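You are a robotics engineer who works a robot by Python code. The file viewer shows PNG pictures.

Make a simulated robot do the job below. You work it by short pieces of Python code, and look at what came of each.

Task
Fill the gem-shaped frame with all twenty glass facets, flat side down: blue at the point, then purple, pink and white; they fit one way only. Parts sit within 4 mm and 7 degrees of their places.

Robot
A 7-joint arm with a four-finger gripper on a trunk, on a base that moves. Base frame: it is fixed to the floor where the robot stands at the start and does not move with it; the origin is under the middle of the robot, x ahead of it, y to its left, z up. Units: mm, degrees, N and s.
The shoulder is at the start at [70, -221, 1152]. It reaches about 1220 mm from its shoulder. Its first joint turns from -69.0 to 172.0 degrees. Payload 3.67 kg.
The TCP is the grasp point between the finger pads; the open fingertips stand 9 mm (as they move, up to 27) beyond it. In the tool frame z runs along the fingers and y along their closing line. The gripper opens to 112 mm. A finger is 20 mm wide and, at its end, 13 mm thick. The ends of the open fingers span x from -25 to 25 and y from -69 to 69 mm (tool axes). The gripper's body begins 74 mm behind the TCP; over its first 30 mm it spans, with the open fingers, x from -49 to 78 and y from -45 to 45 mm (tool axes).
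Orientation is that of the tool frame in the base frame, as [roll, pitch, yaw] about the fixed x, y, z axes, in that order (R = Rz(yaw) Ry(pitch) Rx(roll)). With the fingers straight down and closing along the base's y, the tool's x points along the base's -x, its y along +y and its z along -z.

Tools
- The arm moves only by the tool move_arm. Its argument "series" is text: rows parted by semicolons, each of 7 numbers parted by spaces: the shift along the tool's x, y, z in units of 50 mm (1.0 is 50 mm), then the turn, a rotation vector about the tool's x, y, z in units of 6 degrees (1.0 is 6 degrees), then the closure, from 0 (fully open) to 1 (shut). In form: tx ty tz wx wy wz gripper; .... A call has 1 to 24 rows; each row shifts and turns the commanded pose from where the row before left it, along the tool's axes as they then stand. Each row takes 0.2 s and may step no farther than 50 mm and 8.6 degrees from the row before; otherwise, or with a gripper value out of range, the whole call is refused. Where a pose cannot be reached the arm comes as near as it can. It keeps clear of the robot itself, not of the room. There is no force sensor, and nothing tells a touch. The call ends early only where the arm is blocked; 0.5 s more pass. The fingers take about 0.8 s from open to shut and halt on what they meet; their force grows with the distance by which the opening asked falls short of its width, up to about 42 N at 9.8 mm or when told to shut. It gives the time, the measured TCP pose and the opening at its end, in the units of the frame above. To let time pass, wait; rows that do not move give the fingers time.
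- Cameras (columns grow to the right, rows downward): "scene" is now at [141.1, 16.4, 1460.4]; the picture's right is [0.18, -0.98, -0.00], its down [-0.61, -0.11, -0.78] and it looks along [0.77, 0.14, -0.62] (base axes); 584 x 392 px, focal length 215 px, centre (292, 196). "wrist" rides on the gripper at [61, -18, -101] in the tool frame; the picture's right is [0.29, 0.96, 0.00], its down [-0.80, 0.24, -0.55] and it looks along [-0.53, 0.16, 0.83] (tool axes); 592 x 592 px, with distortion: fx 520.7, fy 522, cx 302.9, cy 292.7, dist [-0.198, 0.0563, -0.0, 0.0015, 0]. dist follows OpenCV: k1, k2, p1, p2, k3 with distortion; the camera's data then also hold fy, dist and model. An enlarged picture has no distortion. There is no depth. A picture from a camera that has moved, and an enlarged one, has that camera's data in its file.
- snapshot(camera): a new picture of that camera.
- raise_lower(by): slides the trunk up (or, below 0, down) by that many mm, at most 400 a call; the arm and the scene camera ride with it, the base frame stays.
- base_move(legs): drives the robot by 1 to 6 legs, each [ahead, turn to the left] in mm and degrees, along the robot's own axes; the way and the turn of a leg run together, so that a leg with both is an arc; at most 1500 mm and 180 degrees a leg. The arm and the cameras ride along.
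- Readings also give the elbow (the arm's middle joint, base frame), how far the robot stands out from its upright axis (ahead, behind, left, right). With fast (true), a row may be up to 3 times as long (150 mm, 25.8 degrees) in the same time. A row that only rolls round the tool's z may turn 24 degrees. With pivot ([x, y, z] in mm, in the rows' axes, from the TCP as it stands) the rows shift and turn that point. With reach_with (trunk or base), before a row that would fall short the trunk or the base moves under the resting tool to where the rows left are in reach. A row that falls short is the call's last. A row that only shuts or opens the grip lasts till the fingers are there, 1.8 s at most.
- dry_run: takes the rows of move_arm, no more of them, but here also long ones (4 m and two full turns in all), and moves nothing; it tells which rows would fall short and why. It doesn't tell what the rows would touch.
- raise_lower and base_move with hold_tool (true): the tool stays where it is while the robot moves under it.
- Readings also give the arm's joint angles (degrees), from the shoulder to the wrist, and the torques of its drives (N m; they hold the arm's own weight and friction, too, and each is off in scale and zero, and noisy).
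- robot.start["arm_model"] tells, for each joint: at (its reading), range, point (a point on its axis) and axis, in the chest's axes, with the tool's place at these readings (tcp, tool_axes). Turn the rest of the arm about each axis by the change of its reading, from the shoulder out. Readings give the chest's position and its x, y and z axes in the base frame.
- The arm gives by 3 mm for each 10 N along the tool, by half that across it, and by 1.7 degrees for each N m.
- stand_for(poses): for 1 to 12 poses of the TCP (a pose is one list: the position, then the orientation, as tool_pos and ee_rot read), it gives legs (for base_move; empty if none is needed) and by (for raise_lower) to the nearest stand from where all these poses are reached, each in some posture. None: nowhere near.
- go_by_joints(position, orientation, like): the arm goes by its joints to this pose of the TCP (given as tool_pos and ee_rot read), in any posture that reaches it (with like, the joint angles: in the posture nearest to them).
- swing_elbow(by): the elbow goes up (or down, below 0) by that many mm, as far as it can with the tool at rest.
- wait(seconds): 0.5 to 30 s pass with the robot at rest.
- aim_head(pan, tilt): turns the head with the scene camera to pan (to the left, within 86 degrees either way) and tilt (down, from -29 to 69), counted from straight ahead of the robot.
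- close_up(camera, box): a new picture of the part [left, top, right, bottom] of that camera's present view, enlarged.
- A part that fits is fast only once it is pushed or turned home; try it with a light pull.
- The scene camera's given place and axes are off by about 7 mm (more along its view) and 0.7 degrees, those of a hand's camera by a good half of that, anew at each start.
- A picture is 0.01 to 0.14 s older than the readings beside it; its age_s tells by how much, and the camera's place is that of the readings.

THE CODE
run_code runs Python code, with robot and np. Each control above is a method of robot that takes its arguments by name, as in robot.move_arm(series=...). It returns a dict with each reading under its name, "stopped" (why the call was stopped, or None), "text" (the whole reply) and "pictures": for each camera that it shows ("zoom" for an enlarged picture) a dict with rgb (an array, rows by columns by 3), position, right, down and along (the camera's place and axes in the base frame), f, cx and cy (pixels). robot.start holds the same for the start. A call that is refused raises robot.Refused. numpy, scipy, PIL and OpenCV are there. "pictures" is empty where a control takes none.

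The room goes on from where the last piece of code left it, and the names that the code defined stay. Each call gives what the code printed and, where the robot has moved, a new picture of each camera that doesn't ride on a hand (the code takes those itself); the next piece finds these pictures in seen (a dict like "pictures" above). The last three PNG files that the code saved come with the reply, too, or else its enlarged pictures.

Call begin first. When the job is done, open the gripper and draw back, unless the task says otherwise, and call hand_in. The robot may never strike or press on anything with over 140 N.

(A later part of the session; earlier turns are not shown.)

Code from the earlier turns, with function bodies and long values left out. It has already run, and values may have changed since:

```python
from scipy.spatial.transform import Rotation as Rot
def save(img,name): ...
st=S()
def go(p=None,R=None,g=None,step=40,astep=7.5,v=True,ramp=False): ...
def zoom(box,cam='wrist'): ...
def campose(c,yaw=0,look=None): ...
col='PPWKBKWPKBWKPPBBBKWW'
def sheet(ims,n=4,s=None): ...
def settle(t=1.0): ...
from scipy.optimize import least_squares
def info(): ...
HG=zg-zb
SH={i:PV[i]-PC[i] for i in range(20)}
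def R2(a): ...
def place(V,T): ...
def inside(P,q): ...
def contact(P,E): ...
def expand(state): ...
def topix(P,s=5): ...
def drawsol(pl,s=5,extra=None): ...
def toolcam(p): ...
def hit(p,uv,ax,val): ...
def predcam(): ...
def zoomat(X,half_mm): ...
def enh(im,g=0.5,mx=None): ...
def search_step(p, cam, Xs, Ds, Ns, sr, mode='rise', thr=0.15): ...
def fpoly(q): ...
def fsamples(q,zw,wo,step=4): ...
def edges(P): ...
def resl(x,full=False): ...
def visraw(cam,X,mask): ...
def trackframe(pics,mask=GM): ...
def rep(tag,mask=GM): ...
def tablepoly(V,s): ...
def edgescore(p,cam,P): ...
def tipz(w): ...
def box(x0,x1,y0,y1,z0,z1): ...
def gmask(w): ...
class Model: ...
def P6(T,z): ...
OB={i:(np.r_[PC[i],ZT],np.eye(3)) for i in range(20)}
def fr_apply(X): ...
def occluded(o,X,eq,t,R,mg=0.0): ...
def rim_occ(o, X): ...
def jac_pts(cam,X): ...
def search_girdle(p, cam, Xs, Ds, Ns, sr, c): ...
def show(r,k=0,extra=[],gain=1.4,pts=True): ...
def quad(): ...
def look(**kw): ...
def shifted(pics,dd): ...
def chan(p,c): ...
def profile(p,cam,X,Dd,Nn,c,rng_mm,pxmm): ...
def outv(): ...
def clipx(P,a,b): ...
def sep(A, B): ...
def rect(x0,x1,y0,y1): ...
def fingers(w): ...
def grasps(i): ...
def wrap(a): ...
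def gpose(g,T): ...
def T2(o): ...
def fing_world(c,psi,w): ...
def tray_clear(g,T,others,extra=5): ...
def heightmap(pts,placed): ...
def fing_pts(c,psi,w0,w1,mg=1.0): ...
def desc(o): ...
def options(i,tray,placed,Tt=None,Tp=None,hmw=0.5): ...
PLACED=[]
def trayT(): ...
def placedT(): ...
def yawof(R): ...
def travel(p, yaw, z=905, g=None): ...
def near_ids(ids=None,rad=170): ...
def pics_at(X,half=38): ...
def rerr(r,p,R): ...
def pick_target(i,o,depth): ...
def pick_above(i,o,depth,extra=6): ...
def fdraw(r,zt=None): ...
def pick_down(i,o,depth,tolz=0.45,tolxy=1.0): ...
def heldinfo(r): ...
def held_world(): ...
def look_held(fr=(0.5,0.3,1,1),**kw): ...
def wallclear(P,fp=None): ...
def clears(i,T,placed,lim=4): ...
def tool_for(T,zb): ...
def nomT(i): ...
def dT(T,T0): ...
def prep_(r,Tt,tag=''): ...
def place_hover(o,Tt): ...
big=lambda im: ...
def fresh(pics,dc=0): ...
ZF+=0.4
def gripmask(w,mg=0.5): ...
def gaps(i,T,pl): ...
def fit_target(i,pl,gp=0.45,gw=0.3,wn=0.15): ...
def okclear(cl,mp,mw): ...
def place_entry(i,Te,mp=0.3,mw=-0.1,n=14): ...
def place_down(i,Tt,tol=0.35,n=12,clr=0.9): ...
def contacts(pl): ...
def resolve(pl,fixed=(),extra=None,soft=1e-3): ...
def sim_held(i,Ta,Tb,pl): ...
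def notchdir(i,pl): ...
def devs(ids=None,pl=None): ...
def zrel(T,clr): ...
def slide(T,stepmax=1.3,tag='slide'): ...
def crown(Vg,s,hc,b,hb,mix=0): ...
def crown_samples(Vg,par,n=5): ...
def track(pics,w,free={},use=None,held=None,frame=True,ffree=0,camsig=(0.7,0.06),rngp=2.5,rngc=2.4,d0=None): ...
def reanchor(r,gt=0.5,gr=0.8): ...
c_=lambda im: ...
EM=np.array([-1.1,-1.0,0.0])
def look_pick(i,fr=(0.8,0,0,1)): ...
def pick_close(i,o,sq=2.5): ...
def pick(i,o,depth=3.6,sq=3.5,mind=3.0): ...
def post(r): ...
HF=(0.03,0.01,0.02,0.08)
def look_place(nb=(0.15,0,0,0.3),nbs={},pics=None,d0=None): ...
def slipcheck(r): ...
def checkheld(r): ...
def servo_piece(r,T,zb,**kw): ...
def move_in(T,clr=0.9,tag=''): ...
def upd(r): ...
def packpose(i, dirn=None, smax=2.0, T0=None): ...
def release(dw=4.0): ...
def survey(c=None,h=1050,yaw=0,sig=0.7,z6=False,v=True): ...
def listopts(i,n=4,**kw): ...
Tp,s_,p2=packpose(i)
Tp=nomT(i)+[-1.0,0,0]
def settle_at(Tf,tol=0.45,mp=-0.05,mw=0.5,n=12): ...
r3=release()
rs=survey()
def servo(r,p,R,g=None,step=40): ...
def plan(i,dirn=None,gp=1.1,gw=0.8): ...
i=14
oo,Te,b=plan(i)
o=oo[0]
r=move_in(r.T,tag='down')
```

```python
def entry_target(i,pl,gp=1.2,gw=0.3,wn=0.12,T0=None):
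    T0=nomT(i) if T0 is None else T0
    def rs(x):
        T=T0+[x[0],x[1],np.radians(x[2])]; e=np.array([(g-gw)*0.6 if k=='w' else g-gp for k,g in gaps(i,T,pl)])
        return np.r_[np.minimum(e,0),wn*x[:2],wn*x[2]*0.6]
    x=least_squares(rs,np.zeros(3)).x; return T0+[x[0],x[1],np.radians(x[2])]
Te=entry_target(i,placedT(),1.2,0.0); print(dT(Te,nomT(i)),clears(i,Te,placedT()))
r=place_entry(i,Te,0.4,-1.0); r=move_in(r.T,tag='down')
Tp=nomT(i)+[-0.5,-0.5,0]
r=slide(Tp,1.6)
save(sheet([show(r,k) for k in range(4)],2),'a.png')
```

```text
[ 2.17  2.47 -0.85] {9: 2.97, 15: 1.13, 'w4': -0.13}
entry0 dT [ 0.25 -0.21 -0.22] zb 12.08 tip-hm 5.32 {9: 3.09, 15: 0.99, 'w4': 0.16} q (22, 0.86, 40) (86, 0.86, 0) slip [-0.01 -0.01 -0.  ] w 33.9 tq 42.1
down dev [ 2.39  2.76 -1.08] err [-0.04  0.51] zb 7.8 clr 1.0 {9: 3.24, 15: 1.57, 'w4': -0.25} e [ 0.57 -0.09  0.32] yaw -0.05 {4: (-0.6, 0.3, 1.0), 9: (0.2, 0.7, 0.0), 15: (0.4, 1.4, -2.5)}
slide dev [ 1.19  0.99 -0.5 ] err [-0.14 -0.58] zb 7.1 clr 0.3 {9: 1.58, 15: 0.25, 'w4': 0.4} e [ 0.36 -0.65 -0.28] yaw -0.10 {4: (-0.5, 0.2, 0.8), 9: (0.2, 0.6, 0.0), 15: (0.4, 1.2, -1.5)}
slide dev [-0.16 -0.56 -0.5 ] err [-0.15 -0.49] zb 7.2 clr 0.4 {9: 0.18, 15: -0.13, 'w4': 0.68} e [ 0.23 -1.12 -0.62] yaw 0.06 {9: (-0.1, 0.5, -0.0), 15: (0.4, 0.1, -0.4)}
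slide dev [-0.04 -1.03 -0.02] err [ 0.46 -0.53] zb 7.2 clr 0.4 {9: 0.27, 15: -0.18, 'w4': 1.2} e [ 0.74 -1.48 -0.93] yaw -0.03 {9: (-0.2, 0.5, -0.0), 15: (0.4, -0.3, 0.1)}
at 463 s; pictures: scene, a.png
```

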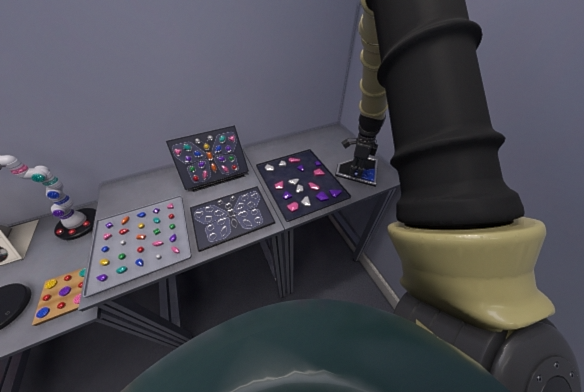

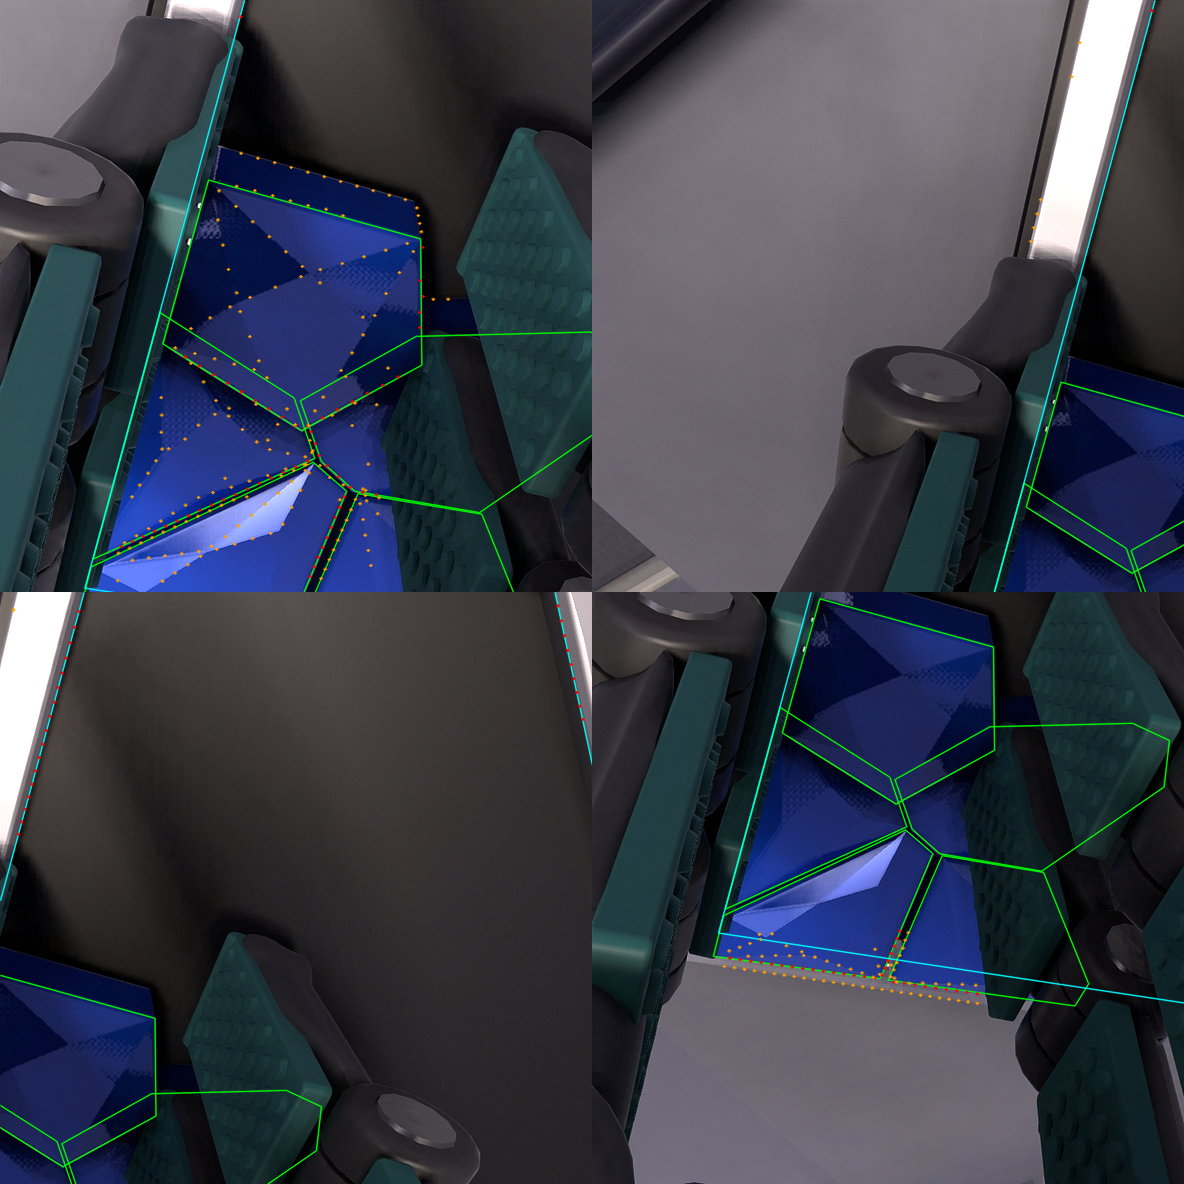

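```python
Tt=fit_target(i,placedT(),0.4,0.7); print(dT(Tt,nomT(i)),clears(i,Tt,placedT()))
r=settle_at(lambda:fit_target(i,placedT(),0.4,0.7),mp=0.15,mw=0.5)
r3=release(); rs=survey()
save(sheet([show(r3,0),rs.full['rgb']],2),'a.png')
```

```text
[-0.11 -0.54  0.04] {9: 0.39, 15: 0.47, 'w4': 0.77}
aim0 dev [-0.02 -1.1   0.02] err [ 0.09 -0.56] zb 7.6 clr 0.8 {9: 0.21, 15: -0.11, 'w4': 1.26} e [ 0.76 -1.87 -0.82] yaw -0.00 {4: (-0.5, 0.1, 0.8), 9: (-0.1, 0.5, 0.1), 15: (0.4, -0.3, 0.1)}
aim1 dev [0.38 0.22 0.02] err [0.44 0.74] zb 7.6 clr 0.8 {9: 0.99, 15: 1.2, 'w4': 0.53} e [ 1.11 -0.89 -0.77] yaw 0.02 {9: (-0.1, 0.5, 0.1), 15: (0.4, -0.3, 0.1)}
aim2 dev [ 0.61 -0.25  0.02] err [0.62 0.25] zb 8.0 clr 1.2 {9: 1.07, 15: 0.56, 'w4': 1.03} e [ 1.56 -0.74 -0.41] yaw 0.02 {9: (-0.1, 0.5, 0.1), 15: (0.4, -0.3, 0.1)}
aim3 dev [-0.36 -0.22  0.5 ] err [-0.32  0.29] zb 8.0 clr 1.2 {9: 0.1, 15: 0.7, 'w4': 0.26} e [ 1.   -0.58 -0.12] yaw -0.06 {9: (-0.1, 0.5, 0.1), 15: (0.4, -0.3, 0.1)}
aim4 dev [-0.21 -0.76  0.01] err [-0.19 -0.26] zb 7.3 clr 0.6 {9: 0.15, 15: 0.17, 'w4': 0.88} e [ 0.76 -1.05 -0.58] yaw 0.07 {9: (-0.1, 0.5, 0.0), 15: (0.4, -0.3, 0.1)}
released: moved [1.46 2.11 0.14] z -0.11 tilt [-0.42 -0.22] (26, 0.88, 32) tool moved [0.68 0.52 0.54]
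4 B dev [-0.44  0.37  0.72] {9: 0.47, 16: 1.79, 15: 0.88, 'w0': 0.11, 'w4': -0.11} (40, 0.93, 61) 
9 B dev [-0.1   0.45  0.1 ] {4: 0.47, 15: 0.6, 14: 2.16, 'w4': -0.03} (22, 1.0, 38) 
16 B dev [ 0.42 -0.39  0.64] {4: 1.79, 15: 0.63, 'w0': 0.26} (37, 1.0, 53) 
15 B dev [-0.21  0.22 -0.4 ] {4: 0.88, 9: 0.6, 16: 0.63, 14: 1.84} (56, 0.88, 50) 
14 B dev [ 1.12  1.54 -0.06] {9: 2.16, 15: 1.84, 'w4': 0.01} (33, 1.0, 44) 
cam [ 0.1   0.89 -0.91  0.02 -0.04 -0.01] F (342, 0.86, 0)
frame shift [ 0.34 -0.26] -0.36
at 479 s; pictures: scene, a.png
```

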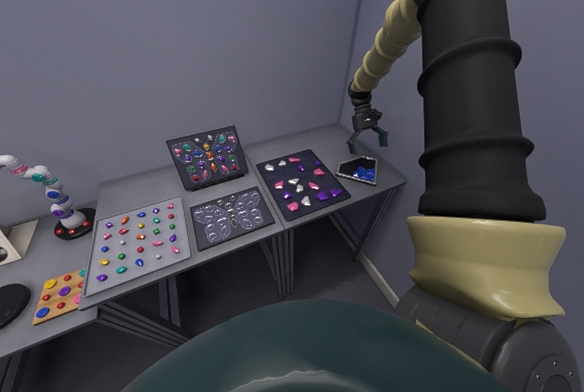

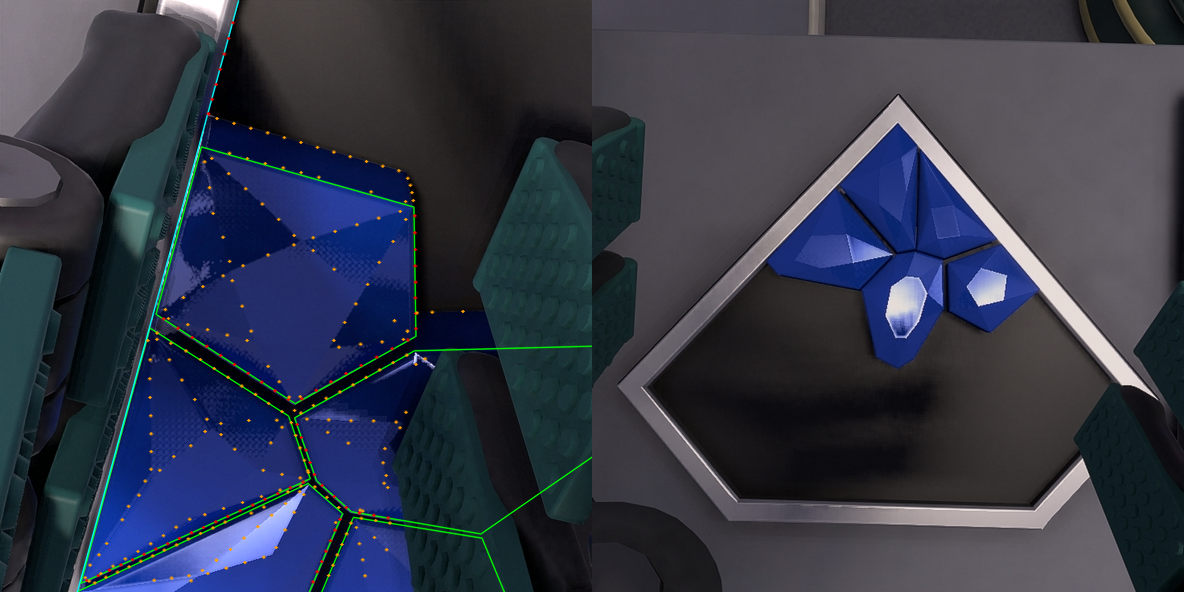

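```python
def plan(i,dirn=None,gp=1.3,gw=0.0):
    oo=listopts(i); b=packpose(i,dirn)
    Te=entry_target(i,placedT(),gp,gw); print('entry',dT(Te,nomT(i)),clears(i,Te,placedT()))
    if b: print('pack',round(b[1],1),dT(b[0],nomT(i)),clears(i,b[0],b[2]),devs(pl=b[2]))
    return oo,Te,b
def bring(i,o,Te,mp=0.4,mw=-1.2):
    pick(i,o); place_hover(o,Te); r=place_entry(i,Te,mp,mw); return move_in(r.T,tag='down')
i=1; oo,Te,b=plan(i,(-1,0.45)); o=oo[0]
r=bring(i,o,Te)
Tp=nomT(i)+[-1.3,0.5,0]
r=slide(Tp,1.6)
save(sheet([show(r,k) for k in range(4)],2),'a.png')
```

```text
0 j3 w41.6 t[-14.    -2.45] q2.86 mg14.8 pad5.2 va128 span32 cl1.7 hm14.4 psi-100 pick-99 v-539
1 j1 w44.9 t[9.   4.03] q2.11 mg5.4 pad7.1 va77 span31 cl3.3 hm14.4 psi-70 pick-70 v-517
2 j4 w38.2 t[-2.   -2.48] q1.86 mg3.7 pad5.9 va95 span38 cl5.9 hm14.4 psi2 pick2 v-522
3 j2 w38.2 t[-3.   0.4] q1.98 mg3.9 pad4.4 va124 span28 cl-0.4 hm14.4 psi13 pick14 v-524
entry [ 1.07 -0.49  0.71] {16: 1.29, 15: 1.31}
pack 1.6 [-1.46  0.66  0.  ] {16: -0.0, 15: 0.0} {4: (-0.4, 0.3, 0.9), 9: (-0.1, 0.4, 0.0), 16: (-0.9, 0.3, -0.1), 15: (-0.2, 0.3, 0.0), 14: (1.1, 1.5, -0.1)}
above [ 0.2   0.26 11.49] [-0.02  0.37 -0.26] (50, 1.0, 53) 48.1
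down 3 [ 0.06 -0.91 -0.21] [ 0.16 -0.2  -0.01]
closed w 41.6 of 41.6 held t[14.83 -2.13 32.33] depth 3.78 tilt [0.18 0.09] q(32, 0.94, 48) moved [ 0.73 -0.3   0.  ]
lift held t[14.83 -2.12 32.33] depth 3.78 tilt [0.13 0.05] q(32, 0.94, 50) 41.6
lift held t[14.84 -2.12 32.33] depth 3.78 tilt [0.12 0.04] q(32, 0.91, 50) 41.6
hover dT [ 1.94 -3.3   0.22] zb 32.59 tip-hm 25.21 {16: 3.77} q (32, 1.0, 53) (150, 0.76, 0) slip [-0. -0. -0.] w 41.6 tq 40.2
low dT [-1.14 -0.41 -0.12] zb 18.46 tip-hm 11.04 {16: 0.17, 15: 1.45} q (32, 0.88, 53) (133, 0.98, 0) slip [-0.   -0.01 -0.  ] w 41.6 tq 40.6
entry1 dT [ 0.17 -0.09 -0.17] zb 11.81 tip-hm 4.55 {16: 1.36, 15: 1.43} q (32, 0.88, 55) (130, 0.98, 0) slip [-0.01 -0.   -0.  ] w 41.6 tq 40.4
down dev [0.6  0.56 0.54] err [-0.64  1.14] zb 8.4 clr 1.0 {16: 0.62, 15: 0.17} e [0.79 0.2  0.1 ] yaw -0.15 {16: (0.3, -0.3, 0.8), 15: (-0.2, 0.2, -0.5)}
slide dev [-1.14  0.8   0.05] err [-0.14  0.29] zb 8.3 clr 0.9 {16: 0.26, 15: 0.11} e [0.8  0.04 0.14] yaw -0.14 {4: (-0.4, 0.3, 0.8), 16: (-0.6, 0.1, -0.0), 15: (-0.3, 0.5, 0.0)}
slide dev [-1.14  0.81  0.06] err [0.16 0.31] zb 8.3 clr 0.9 {16: 0.24, 15: 0.13} e [1.01 0.07 0.15] yaw -0.14 {16: (-0.6, 0.1, -0.0), 15: (-0.3, 0.5, 0.1)}
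at 509 s; pictures: scene, a.png
```

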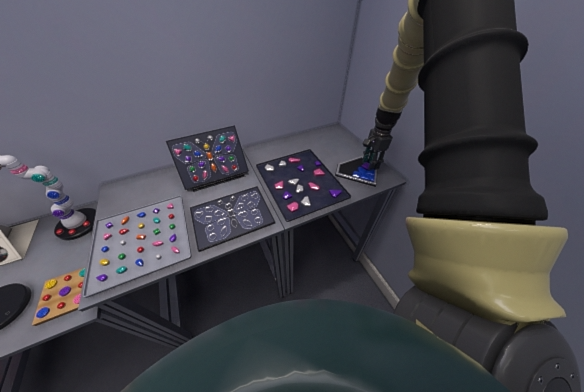

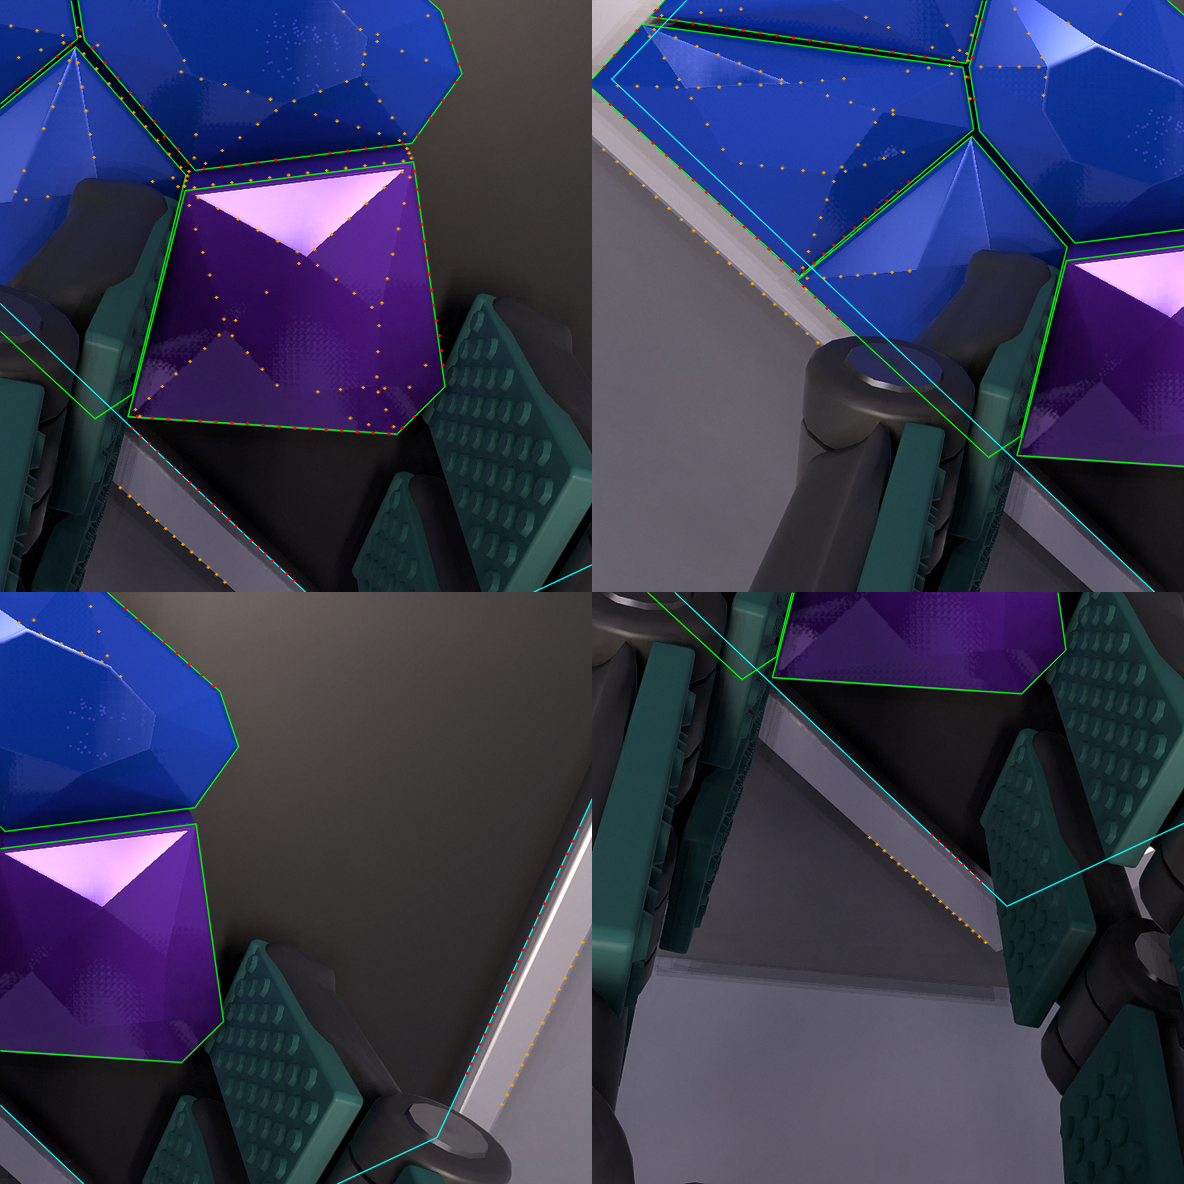

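```python
r=settle_at(lambda:fit_target(i,placedT(),0.75,0.7),mp=0.45,mw=0.5); print(dT(r.T,nomT(i)),r.cl)
r3=release(); rs=survey()
save(sheet([show(r3,0),rs.full['rgb']],2),'a.png')
```

```text
aim0 dev [-1.16  0.42  0.04] err [-0.74  0.05] zb 8.2 clr 0.9 {16: 0.21, 15: 0.55} e [0.41 0.14 0.1 ] yaw -0.12 {16: (-0.6, 0.1, -0.0), 15: (-0.4, 0.5, 0.0)}
aim1 dev [-0.69  0.45 -0.03] err [-0.29  0.03] zb 8.3 clr 0.8 {16: 0.32, 15: 0.59} e [ 0.37 -0.14 -0.03] yaw -0.07 {16: (-0.5, 0.2, 0.1), 15: (-0.3, 0.5, 0.0)}
aim2 dev [-0.54 -0.06 -0.03] err [-0.24 -0.43] zb 8.3 clr 1.0 {16: 0.31, 15: 1.15} e [ 0.26 -0.42  0.1 ] yaw -0.01 {9: (-0.2, 0.4, -0.0), 16: (-0.3, -0.2, 0.2), 15: (-0.3, 0.5, -0.0)}
aim3 dev [-0.15  0.2   0.01] err [-0.11 -0.26] zb 8.3 clr 1.0 {16: 0.36, 15: 0.93} e [ 0.29 -0.46  0.17] yaw -0.00 {4: (-0.5, 0.3, 0.8), 16: (0.0, 0.0, 0.1), 15: (-0.3, 0.5, -0.0)}
aim4 dev [ 0.61  0.71 -0.01] err [0.33 0.22] zb 8.6 clr 1.1 {16: 0.98, 15: 0.68} e [ 0.64 -0.31  0.39] yaw -0.13 {16: (0.1, 0.3, 0.1), 15: (-0.3, 0.5, 0.0)}
[ 0.61  0.71 -0.01] {16: 0.98, 15: 0.68}
released: moved [ 0.2  -0.18  2.21] z 0.28 tilt [-0.39  0.06] (50, 1.0, 55) tool moved [-0.03  0.23  0.5 ]
4 B dev [-0.45  0.38  0.74] {9: 0.45, 16: 0.8, 15: 0.79, 'w0': 0.1, 'w4': -0.13} (40, 0.95, 62) 
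9 B dev [-0.09  0.46  0.08] {4: 0.45, 15: 0.34, 14: 2.15, 'w4': -0.02} (22, 1.0, 34) 
16 B dev [0.1  0.47 0.16] {4: 0.8, 15: 0.44, 1: 0.76, 'w0': 0.82} (37, 1.0, 55) 
15 B dev [-0.37  0.55  0.02] {4: 0.79, 9: 0.34, 16: 0.44, 14: 1.62, 1: 0.26} (56, 0.86, 54) 
14 B dev [ 1.11  1.55 -0.04] {9: 2.15, 15: 1.62, 'w4': 0.01} (33, 1.0, 42) 
1 P dev [0.71 0.51 2.4 ] {16: 0.76, 15: 0.26} (50, 0.92, 49) 
cam [-0.15  0.18 -0.5   0.01 -0.03 -0.04] F (341, 0.87, 0)
frame shift [ 0.42 -0.33] -0.33
at 527 s; pictures: scene, a.png
```

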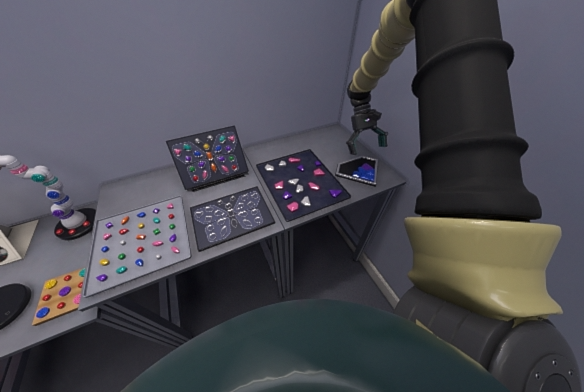

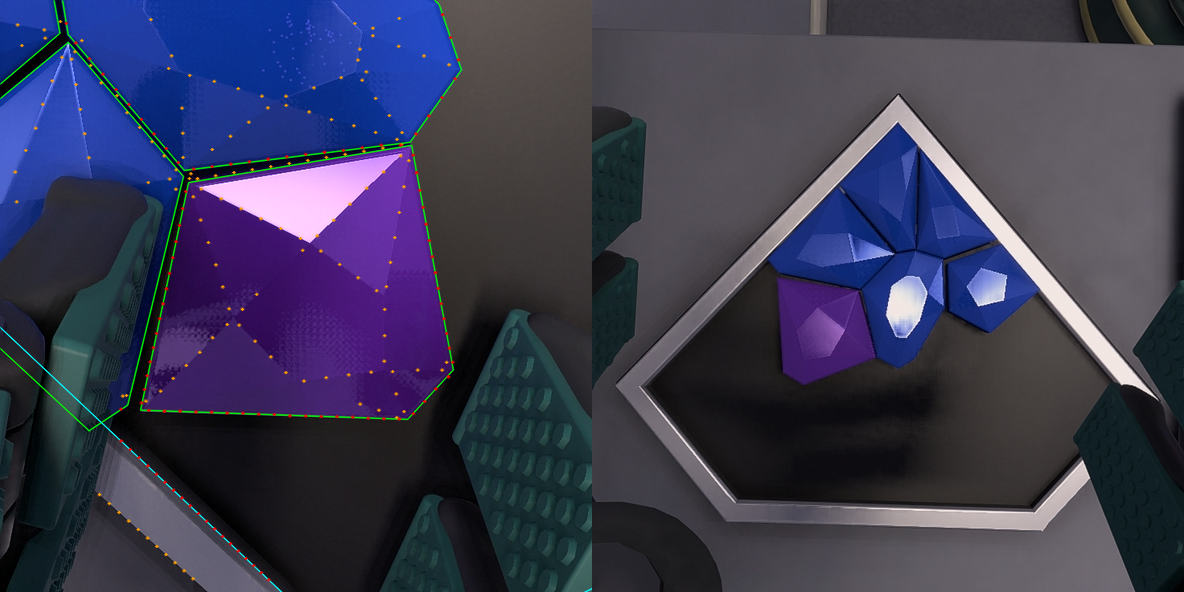

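```python
def slide(T,stepmax=1.6,tag='slide',clr=1.3):
    for k in range(8):
        r=st.r; d=dT(T,r.T); L=np.linalg.norm(d[:2]); f=min(1,stepmax/max(L,1e-6))
        if k and L<0.45: break
        r=move_in(r.T+np.r_[d[:2],np.radians(d[2])]*f,clr=clr,tag=tag)
        if f==1: break
    return r
def settle_at(Tf,tol=0.5,mp=0.1,mw=0.5,n=12,clr=1.6):
    for k in range(n):
        Tt=Tf(); r=st.r; d=dT(r.T,Tt)
        if np.linalg.norm(d[:2])<tol+0.04*k and abs(d[2])<0.7 and okclear(r.cl,mp-0.02*k,(mw-0.03*k) if r.zb>4.2 else 0) and (1.05<r.tip-r.hm<2.4 or r.zb<1.5): return r
        move_in(Tt,clr=clr,tag='aim%d'%k)
    raise RuntimeError('no settle')
def bring(i,o,Te,mp=0.4,mw=-1.2,depth=3.35):
    pick(i,o,depth,mind=2.85); place_hover(o,Te); r=place_entry(i,Te,mp,mw); return move_in(r.T,clr=1.4,tag='down')
i=0; oo,Te,b=plan(i,(-1,0.9)); o=oo[0]
r=bring(i,o,Te); info(); print(outv())
save(sheet([show(r,k) for k in range(4)],2),'a.png')
```

```text
0 j4 w35.0 t[-14.    -4.64] q2.80 mg13.4 pad6.6 va102 span35 cl24.6 hm14.4 psi-43 pick62 v-562
1 j2 w40.0 t[8.   5.99] q2.35 mg9.7 pad9.7 va68 span38 cl50.0 hm14.4 psi2 pick107 v-562
entry [ 0.59 -0.88  0.56] {16: 2.07, 1: 1.32, 'w0': -0.03}
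pack 1.6 [-1.19  1.07  0.  ] {16: 0.0, 1: 0.0, 'w0': 0.42} {4: (-0.3, 0.2, 0.3), 9: (-0.1, 0.5, 0.0), 16: (-0.3, 0.9, -0.3), 15: (-0.4, 0.6, 0.0), 14: (1.1, 1.5, -0.0), 1: (0.7, 0.7, 0.6)}
above [ 0.89 -0.14  9.98] [-0.17 -0.06 -0.07] (18, 0.89, 66) 41.0
down 2 [-0.44 -0.48 -0.23] [-0.09 -0.14  0.38]
closed w 34.8 of 35.0 held t[13.59 -4.49 33.26] depth 3.30 tilt [-0.12  0.34] q(16, 0.94, 60) moved [-0.11 -0.26 -0.01]
lift held t[13.59 -4.47 33.27] depth 3.30 tilt [-0.2   0.31] q(16, 1.0, 62) 34.8
lift held t[13.58 -4.45 33.27] depth 3.30 tilt [-0.21  0.29] q(16, 1.0, 60) 34.8
hover dT [-1.45 -3.71 -0.11] zb 30.76 tip-hm 23.87 {16: 3.84, 'w0': -3.67} q (16, 1.0, 57) (94, 0.91, 0) slip [0.01 0.   0.  ] w 34.8 tq 37.5
low dT [-0.51 -0.22 -0.08] zb 18.03 tip-hm 11.27 {16: 1.79, 1: 1.54, 'w0': -0.5} q (16, 1.0, 57) (85, 0.98, 0) slip [ 0.01 -0.    0.  ] w 34.8 tq 38.1
entry0 dT [ 0.67  0.18 -0.06] zb 11.75 tip-hm 4.96 {16: 2.22, 1: 1.15, 'w0': 0.59} q (16, 1.0, 53) (89, 0.84, 0) slip [0. 0. 0.] w 34.8 tq 39.2
down dev [ 2.27 -0.44  0.47] err [1.02 0.26] zb 7.8 clr 1.0 {16: 2.63, 1: 0.91, 'w0': 1.49} e [ 1.2  -1.79 -1.85] yaw -0.06 {4: (-0.4, 0.3, 1.0), 16: (0.3, 0.4, 0.1), 1: (0.9, 0.5, 2.3)}
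elbow [ 490.37 -395.31 1437.  ] out [734.0, 280.0, 300.0, 749.0] q [136.2, 33.5, -21.4, 90.6, -11.2, -36.9, 12.9] chest [ 108.06  127.75 1153.  ]
-625.0222643685022
at 553 s; pictures: scene, a.png
```

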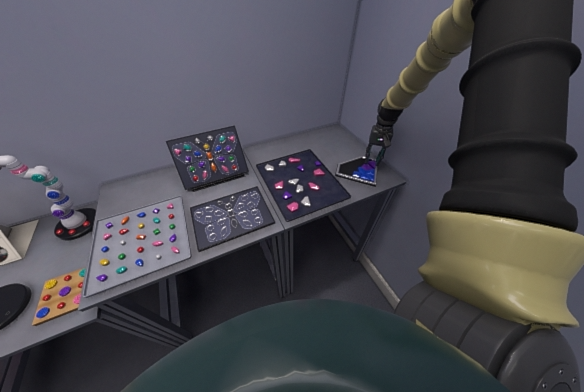

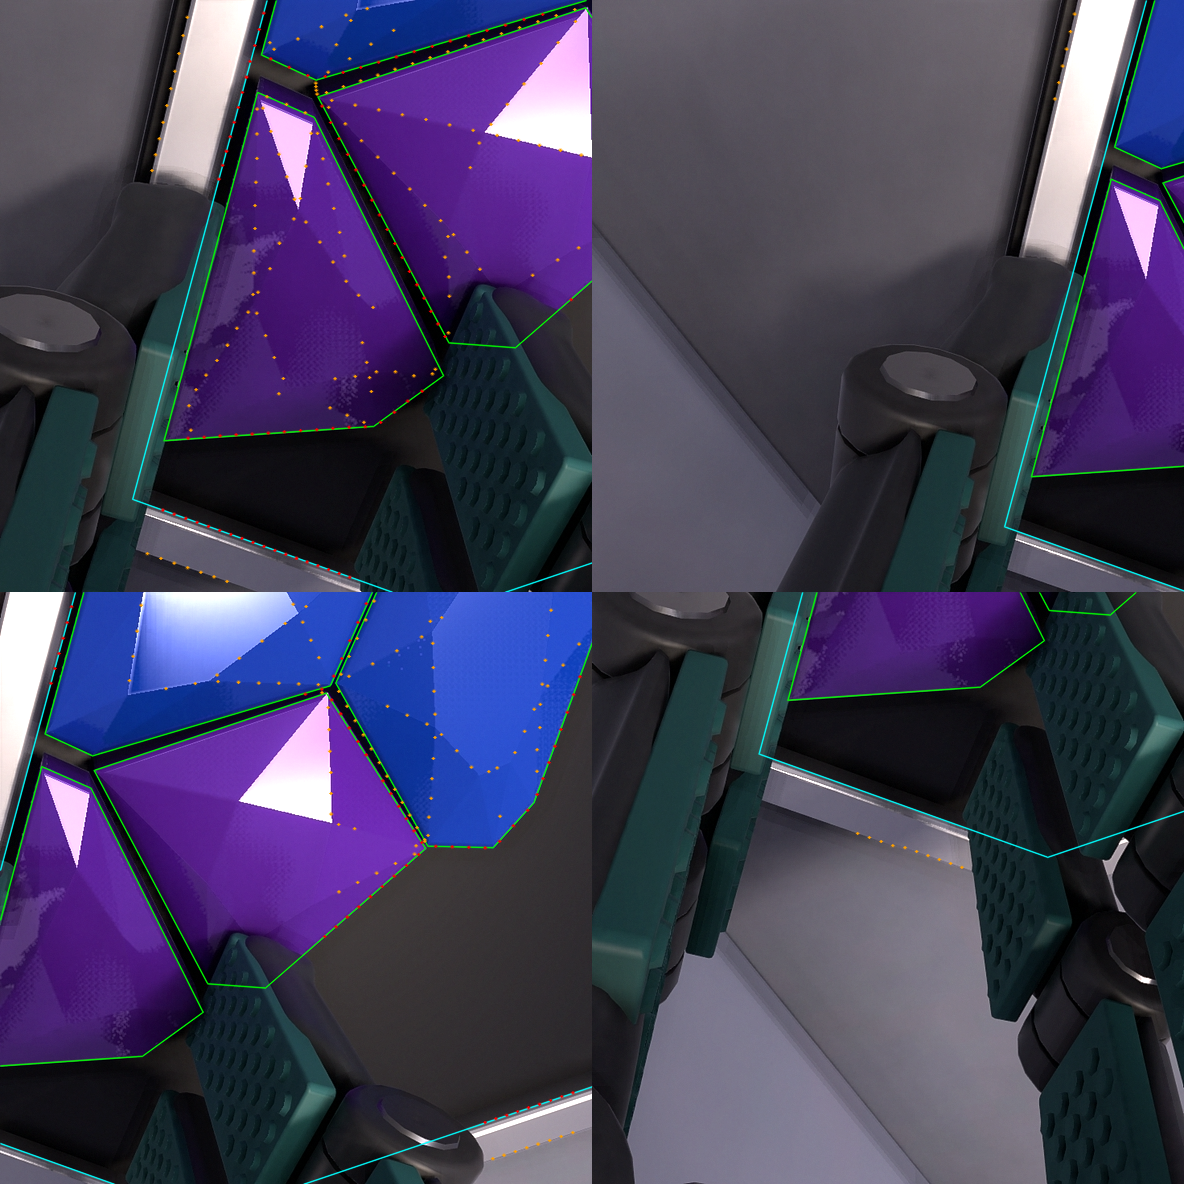

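```python
def finish(i,dp,gp=0.6,gw=0.8,mp=0.3,mw=0.5):
    if dp is not None: slide(nomT(i)+np.r_[dp,0])
    r=settle_at(lambda:fit_target(i,placedT(),gp,gw),mp=mp,mw=mw); print('at release',dT(r.T,nomT(i)),r.cl,'zb %.1f'%r.zb)
    r3=release(); rs=survey(v=False); print(devs(),{k:rs.q.get(k) for k in PLACED[-3:]}); print(i,clears(i,placedT()[i],placedT(),3)); return r3,rs
r3,rs=finish(0,(-0.8,1.0))
save(sheet([show(r3,0),rs.full['rgb']],2),'a.png')
i=12; oo,Te,b=plan(i)
```

```text
slide dev [1.03 0.04 0.48] err [ 0.21 -0.2 ] zb 8.0 clr 1.2 {16: 1.35, 1: 0.57, 'w0': 0.98} e [ 1.22 -2.   -1.74] yaw -0.05 {16: (0.4, 0.3, 0.1), 1: (1.0, 0.6, 2.1)}
slide dev [-0.39  1.19 -0.03] err [-0.    0.41] zb 8.0 clr 1.2 {16: -0.2, 1: 0.06, 'w0': 1.07} e [ 1.   -1.63 -1.71] yaw -0.23 {16: (0.2, 0.6, 0.0), 1: (1.1, 1.1, 1.1)}
slide dev [-1.21  1.57 -0.05] err [-0.41  0.57] zb 8.2 clr 1.4 {16: -0.31, 1: 0.04, 'w0': 0.78} e [ 0.54 -1.11 -1.48] yaw -0.13 {4: (-0.5, 0.2, 0.4), 16: (-0.3, 1.1, 0.1), 1: (1.2, 1.5, 1.0)}
aim0 dev [-0.63  1.72  0.46] err [-0.14  0.57] zb 8.3 clr 1.5 {16: 0.14, 1: 0.11, 'w0': 1.07} e [ 0.53 -0.66 -1.59] yaw -0.06 {16: (-0.4, 1.2, 0.3), 1: (1.2, 1.5, 1.2)}
aim1 dev [-0.39  1.06  0.47] err [ 0.17 -0.16] zb 8.3 clr 1.5 {16: 0.79, 1: 0.72, 'w0': 0.75} e [ 0.85 -1.   -1.61] yaw -0.05 {16: (-0.4, 1.2, 0.2), 1: (1.1, 1.4, 1.0)}
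at release [-0.39  1.06  0.47] {16: 0.79, 1: 0.72, 'w0': 0.75} zb 8.3
released: moved [ 0.65 -0.38 -0.35] z -0.01 tilt [ 0.22 -0.53] (18, 0.94, 55) tool moved [-0.65 -0.21  0.17]
frame shift [ 0.18 -0.13] -0.36
{4: (-0.5, 0.2, 0.2), 9: (-0.1, 0.4, 0.1), 16: (-0.5, 1.2, 0.3), 15: (-0.4, 0.5, 0.2), 14: (1.1, 1.5, -0.0), 1: (0.9, 1.3, 1.0), 0: (0.2, 0.5, 0.1)} {14: (33, 1.0, 45), 1: (50, 0.72, 52), 0: (40, 1.0, 40)}
0 {16: 1.65, 1: 1.04, 'w0': 0.94}
0 j3 w23.5 t[-19.    -1.73] q2.68 mg9.2 pad9.2 va106 span20 cl11.1 hm14.4 psi-29 pick-103 v-477
1 j4 w21.3 t[13.    2.18] q2.50 mg7.5 pad7.5 va92 span20 cl19.0 hm14.4 psi-93 pick-167 v-456
entry [1.27 0.35 0.21] {15: 1.29, 14: 1.29}
pack 2.0 [-1.85 -0.76  0.  ] {15: -0.0, 14: -0.0} {4: (-0.5, 0.1, 0.4), 9: (-0.2, 0.3, -0.1), 16: (-0.9, 0.5, -0.0), 15: (-1.1, -0.4, -0.2), 14: (-0.8, -0.1, -0.0), 1: (1.0, 0.8, -0.4), 0: (0.2, 0.5, 0.1)}
at 567 s; pictures: scene, a.png
```

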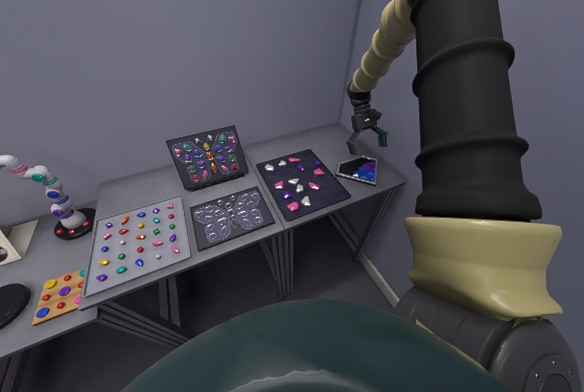

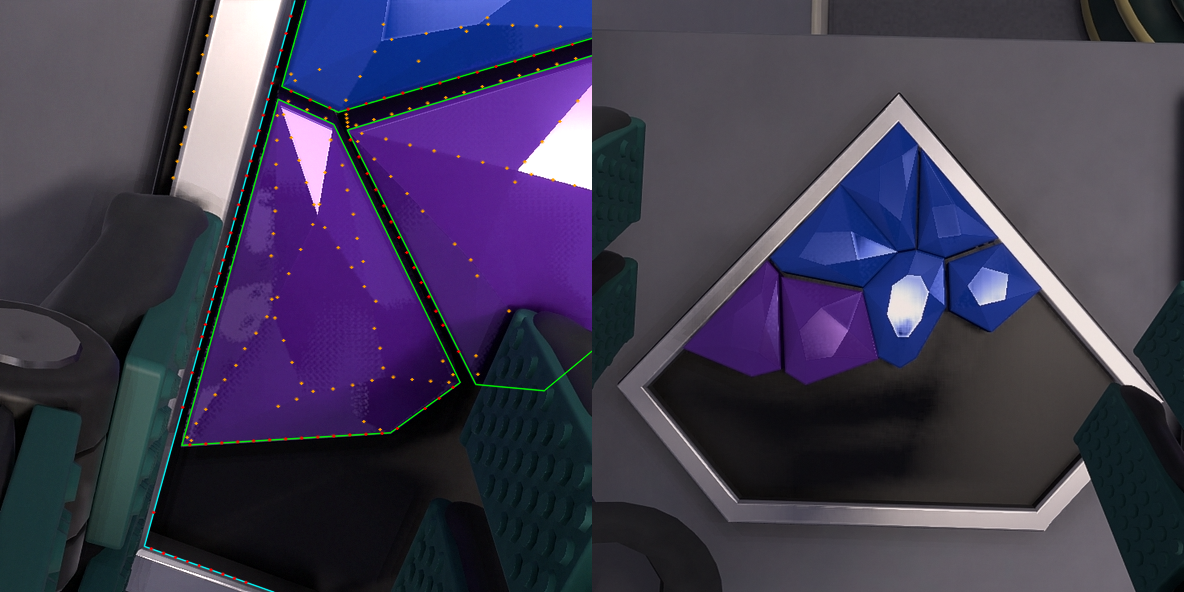

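```python
o=oo[0]; r=bring(i,o,Te); rr_=r
r3,rs=finish(i,(-1.2,-0.5))
save(sheet([show(rr_,0),show(r3,0),rs.full['rgb']],3),'a.png')
i=13; oo,Te,b=plan(i,(-1,-1))
```

```text
above [ 0.59  0.21 10.36] [0.05 0.21 0.17] (17, 1.0, 23) 30.2
down 2 [0.25 0.27 0.42] [ 0.02  0.22 -0.03]
closed w 23.6 of 23.5 held t[18.88 -1.52 33.61] depth 3.31 tilt [-0.05 -0.22] q(12, 1.0, 20) moved [ 0.49 -0.27 -0.  ]
lift held t[18.74 -1.44 33.61] depth 3.31 tilt [-0.05 -0.21] q(11, 0.91, 24) 23.6
lift held t[18.66 -1.43 33.6 ] depth 3.31 tilt [-0.03 -0.23] q(11, 0.45, 26) 23.6
Traceback (most recent call last):
  File "code68", line 2, in <module>
    o=oo[0]; r=bring(i,o,Te); rr_=r
               ~~~~~^^^^^^^^
  File "code66", line 16, in bring
    pick(i,o,depth,mind=2.85); place_hover(o,Te); r=place_entry(i,Te,mp,mw); return move_in(r.T,clr=1.4,tag='down')
    ~~~~^^^^^^^^^^^^^^^^^^^^^
  File "code59", line 22, in pick
    if r.q[i][1]<0.5 or st.last['width']<r1.w-0.5 or np.linalg.norm(r.held[1]-st.held[1])>0.6: raise RuntimeError('slipped')
                                                                                               ^^^^^^^^^^^^^^^^^^^^^^^^^^^^^
RuntimeError: slipped
at 580 s; pictures: scene, 1712_zoom.png, 1713_zoom.png, 1714_zoom.png
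```

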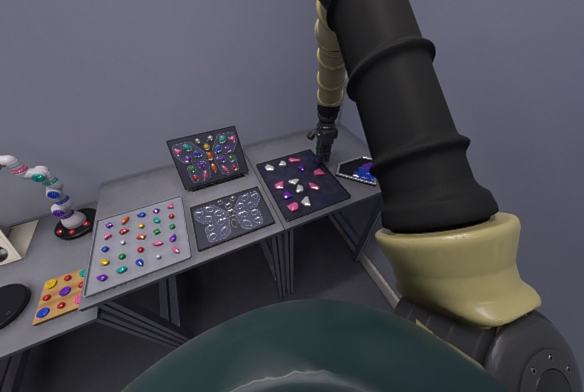

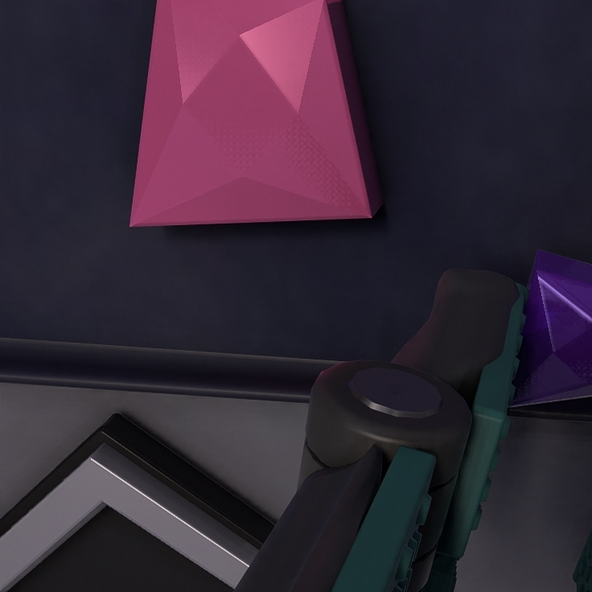

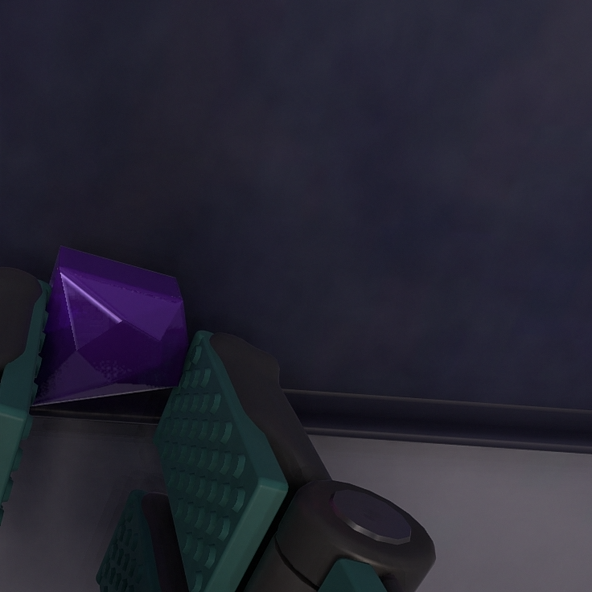

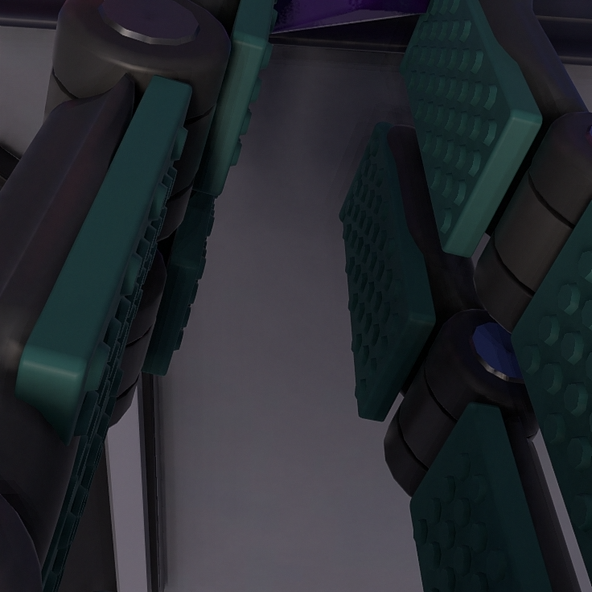

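```python
def pick(i,o,depth=3.6,sq=3.5,mind=3.0):
    pick_above(i,o,depth)
    for att in range(4):
        pick_down(i,o,depth); r1=pick_close(i,o,sq); d=tipz(r1.w)-(st.held[1][2]-HG)
        if mind<=d<=depth+0.7: break
        print('regrip'); OB[i]=P6(T2(r1.ob[i]),OB[i][0][2]); st.held=None; go(g=1-(o['w']+6)/112,v=False); settle(0.8); look_pick(i)
    else: raise RuntimeError('no grip')
    st.held0=st.held; st.r1=r1; ts=[st.held[1]]
    for dz in (4,14):
        go(st.p+[0,0,dz],v=False,step=dz/2); settle(0.6); r=look_held(fr=(0.5,0.05,0.2,1),frame=False,use=[k for k in near_ids() if k not in PLACED]); ts.append(r.held[1])
        if st.last['width']<r1.w-0.4 or np.linalg.norm(r.held[1]-st.held[1])>0.6: print('lift',heldinfo(r),st.last['width']); raise RuntimeError('slipped')
    print('lifted',heldinfo(r),st.last['width'])
    st.held=st.held0=(i,np.mean(ts,0),r.held[2])
    return r
st.held=st.held0=(12,(st.held[1]+st.r.held[1])/2,st.held[2])
place_hover(o,Te); r=place_entry(i,Te,0.4,-1.2); rr_=move_in(r.T,clr=1.4,tag='down')
r3,rs=finish(i,(-1.2,-0.5))
save(sheet([show(rr_,0),show(r3,0),rs.full['rgb']],3),'a.png')
i=13; oo,Te,b=plan(i,(-1,-1))
```

```text
hover dT [-0.76 -2.18  0.13] zb 33.23 tip-hm 26.28 {15: -1.11, 14: 1.62} q (12, 0.92, 21) (214, 0.9, 0) slip [-0.02  0.   -0.  ] w 23.6 tq 38.7
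low dT [ 0.79 -0.49  0.16] zb 17.96 tip-hm 11.15 {15: 1.11, 14: 2.19} q (12, 0.92, 21) (162, 0.96, 0) slip [-0.01 -0.   -0.  ] w 23.6 tq 39.8
entry0 dT [ 0.41 -0.57  0.16] zb 11.99 tip-hm 5.20 {15: 0.86, 14: 1.89} q (12, 1.0, 23) (140, 0.93, 0) slip [ 0. -0.  0.] w 23.6 tq 39.0
down dev [ 1.85 -0.54  0.38] err [ 0.17 -0.31] zb 7.7 clr 0.7 {15: 0.61, 14: 2.19} e [ 1.48 -2.03 -0.08] yaw -0.00 {16: (-0.3, 1.0, 0.5), 15: (-0.3, 0.6, 0.6), 14: (1.2, 1.6, 0.0)}
slide dev [ 0.73 -0.03  0.37] err [0.48 0.48] zb 7.9 clr 1.1 {15: 0.42, 14: 0.93} e [ 1.71 -1.39 -0.09] yaw -0.08 {15: (-0.2, 0.7, 0.7), 14: (1.2, 1.6, 0.0)}
slide dev [-1.4  -0.77 -0.06] err [-0.58 -0.36] zb 8.3 clr 1.4 {15: -0.04, 14: -0.25} e [ 0.96 -1.68  0.16] yaw 0.02 {16: (-0.8, 0.5, 0.2), 15: (-1.0, -0.3, 0.2), 14: (0.5, 0.9, 0.1), 1: (1.0, 0.8, 0.5)}
aim0 dev [-0.84 -0.6   0.39] err [-0.42  0.09] zb 8.5 clr 1.7 {15: 0.46, 14: 0.23} e [ 0.59 -1.34  0.3 ] yaw -0.11 {15: (-1.0, -0.2, 0.1), 14: (0.4, 1.0, 0.1)}
aim1 dev [-0.76 -0.39  0.39] err [-0.27  0.25] zb 8.3 clr 1.5 {15: 0.62, 14: 0.16} e [ 0.43 -1.2   0.11] yaw -0.05 {15: (-1.1, -0.1, 0.1), 14: (0.5, 1.0, 0.1)}
aim2 dev [-0.06 -0.07 -0.07] err [0.35 0.53] zb 8.6 clr 1.7 {15: 0.84, 14: 0.6} e [ 0.98 -0.72  0.24] yaw -0.02 {15: (-0.8, -0.1, 0.6), 14: (0.5, 1.0, 0.1)}
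at release [-0.06 -0.07 -0.07] {15: 0.84, 14: 0.6} zb 8.6
released: moved [1.12 1.3  0.37] z 0.01 tilt [ 0.27 -0.07] (17, 0.94, 23) tool moved [ 0.09 -0.69  0.31]
frame shift [0.13 0.17] -0.32
{4: (-0.5, 0.3, 0.2), 9: (-0.2, 0.4, 0.1), 16: (-1.0, 0.9, 0.1), 15: (-1.1, -0.0, 0.3), 14: (0.4, 1.0, -0.0), 1: (0.9, 1.0, 0.6), 0: (0.2, 0.6, 0.1), 12: (1.0, 1.2, 0.3)} {1: (50, 0.82, 53), 0: (40, 1.0, 41), 12: (25, 1.0, 28)}
12 {15: 2.75, 14: 1.05}
0 j1 w27.0 t[-7.   -2.93] q2.78 mg8.3 pad5.9 va111 span27 cl18.2 hm14.4 psi-47 pick-157 v-441
1 j0 w32.0 t[-4.    3.63] q2.25 mg5.1 pad4.8 va89 span23 cl10.3 hm14.4 psi41 pick-67 v-438
2 j0 w32.0 t[ 4.   -3.63] q2.25 mg5.1 pad4.8 va89 span23 cl10.0 hm14.4 psi-138 pick112 v-438
entry [1.34 1.79 0.26] {14: 1.91, 12: 1.26, 'w4': -0.08}
pack 2.0 [-1.41 -1.41  0.  ] {14: -0.0, 12: -0.0, 'w4': 0.58} {4: (-0.4, 0.2, 0.7), 9: (-0.6, 0.0, -0.0), 16: (-0.9, 0.7, 0.6), 15: (-1.0, -0.0, 0.0), 14: (-1.1, -0.7, 0.1), 1: (0.9, 0.9, 0.5), 0: (0.2, 0.6, 0.1), 12: (1.0, -0.8, -0.3)}
at 603 s; pictures: scene, a.png
```

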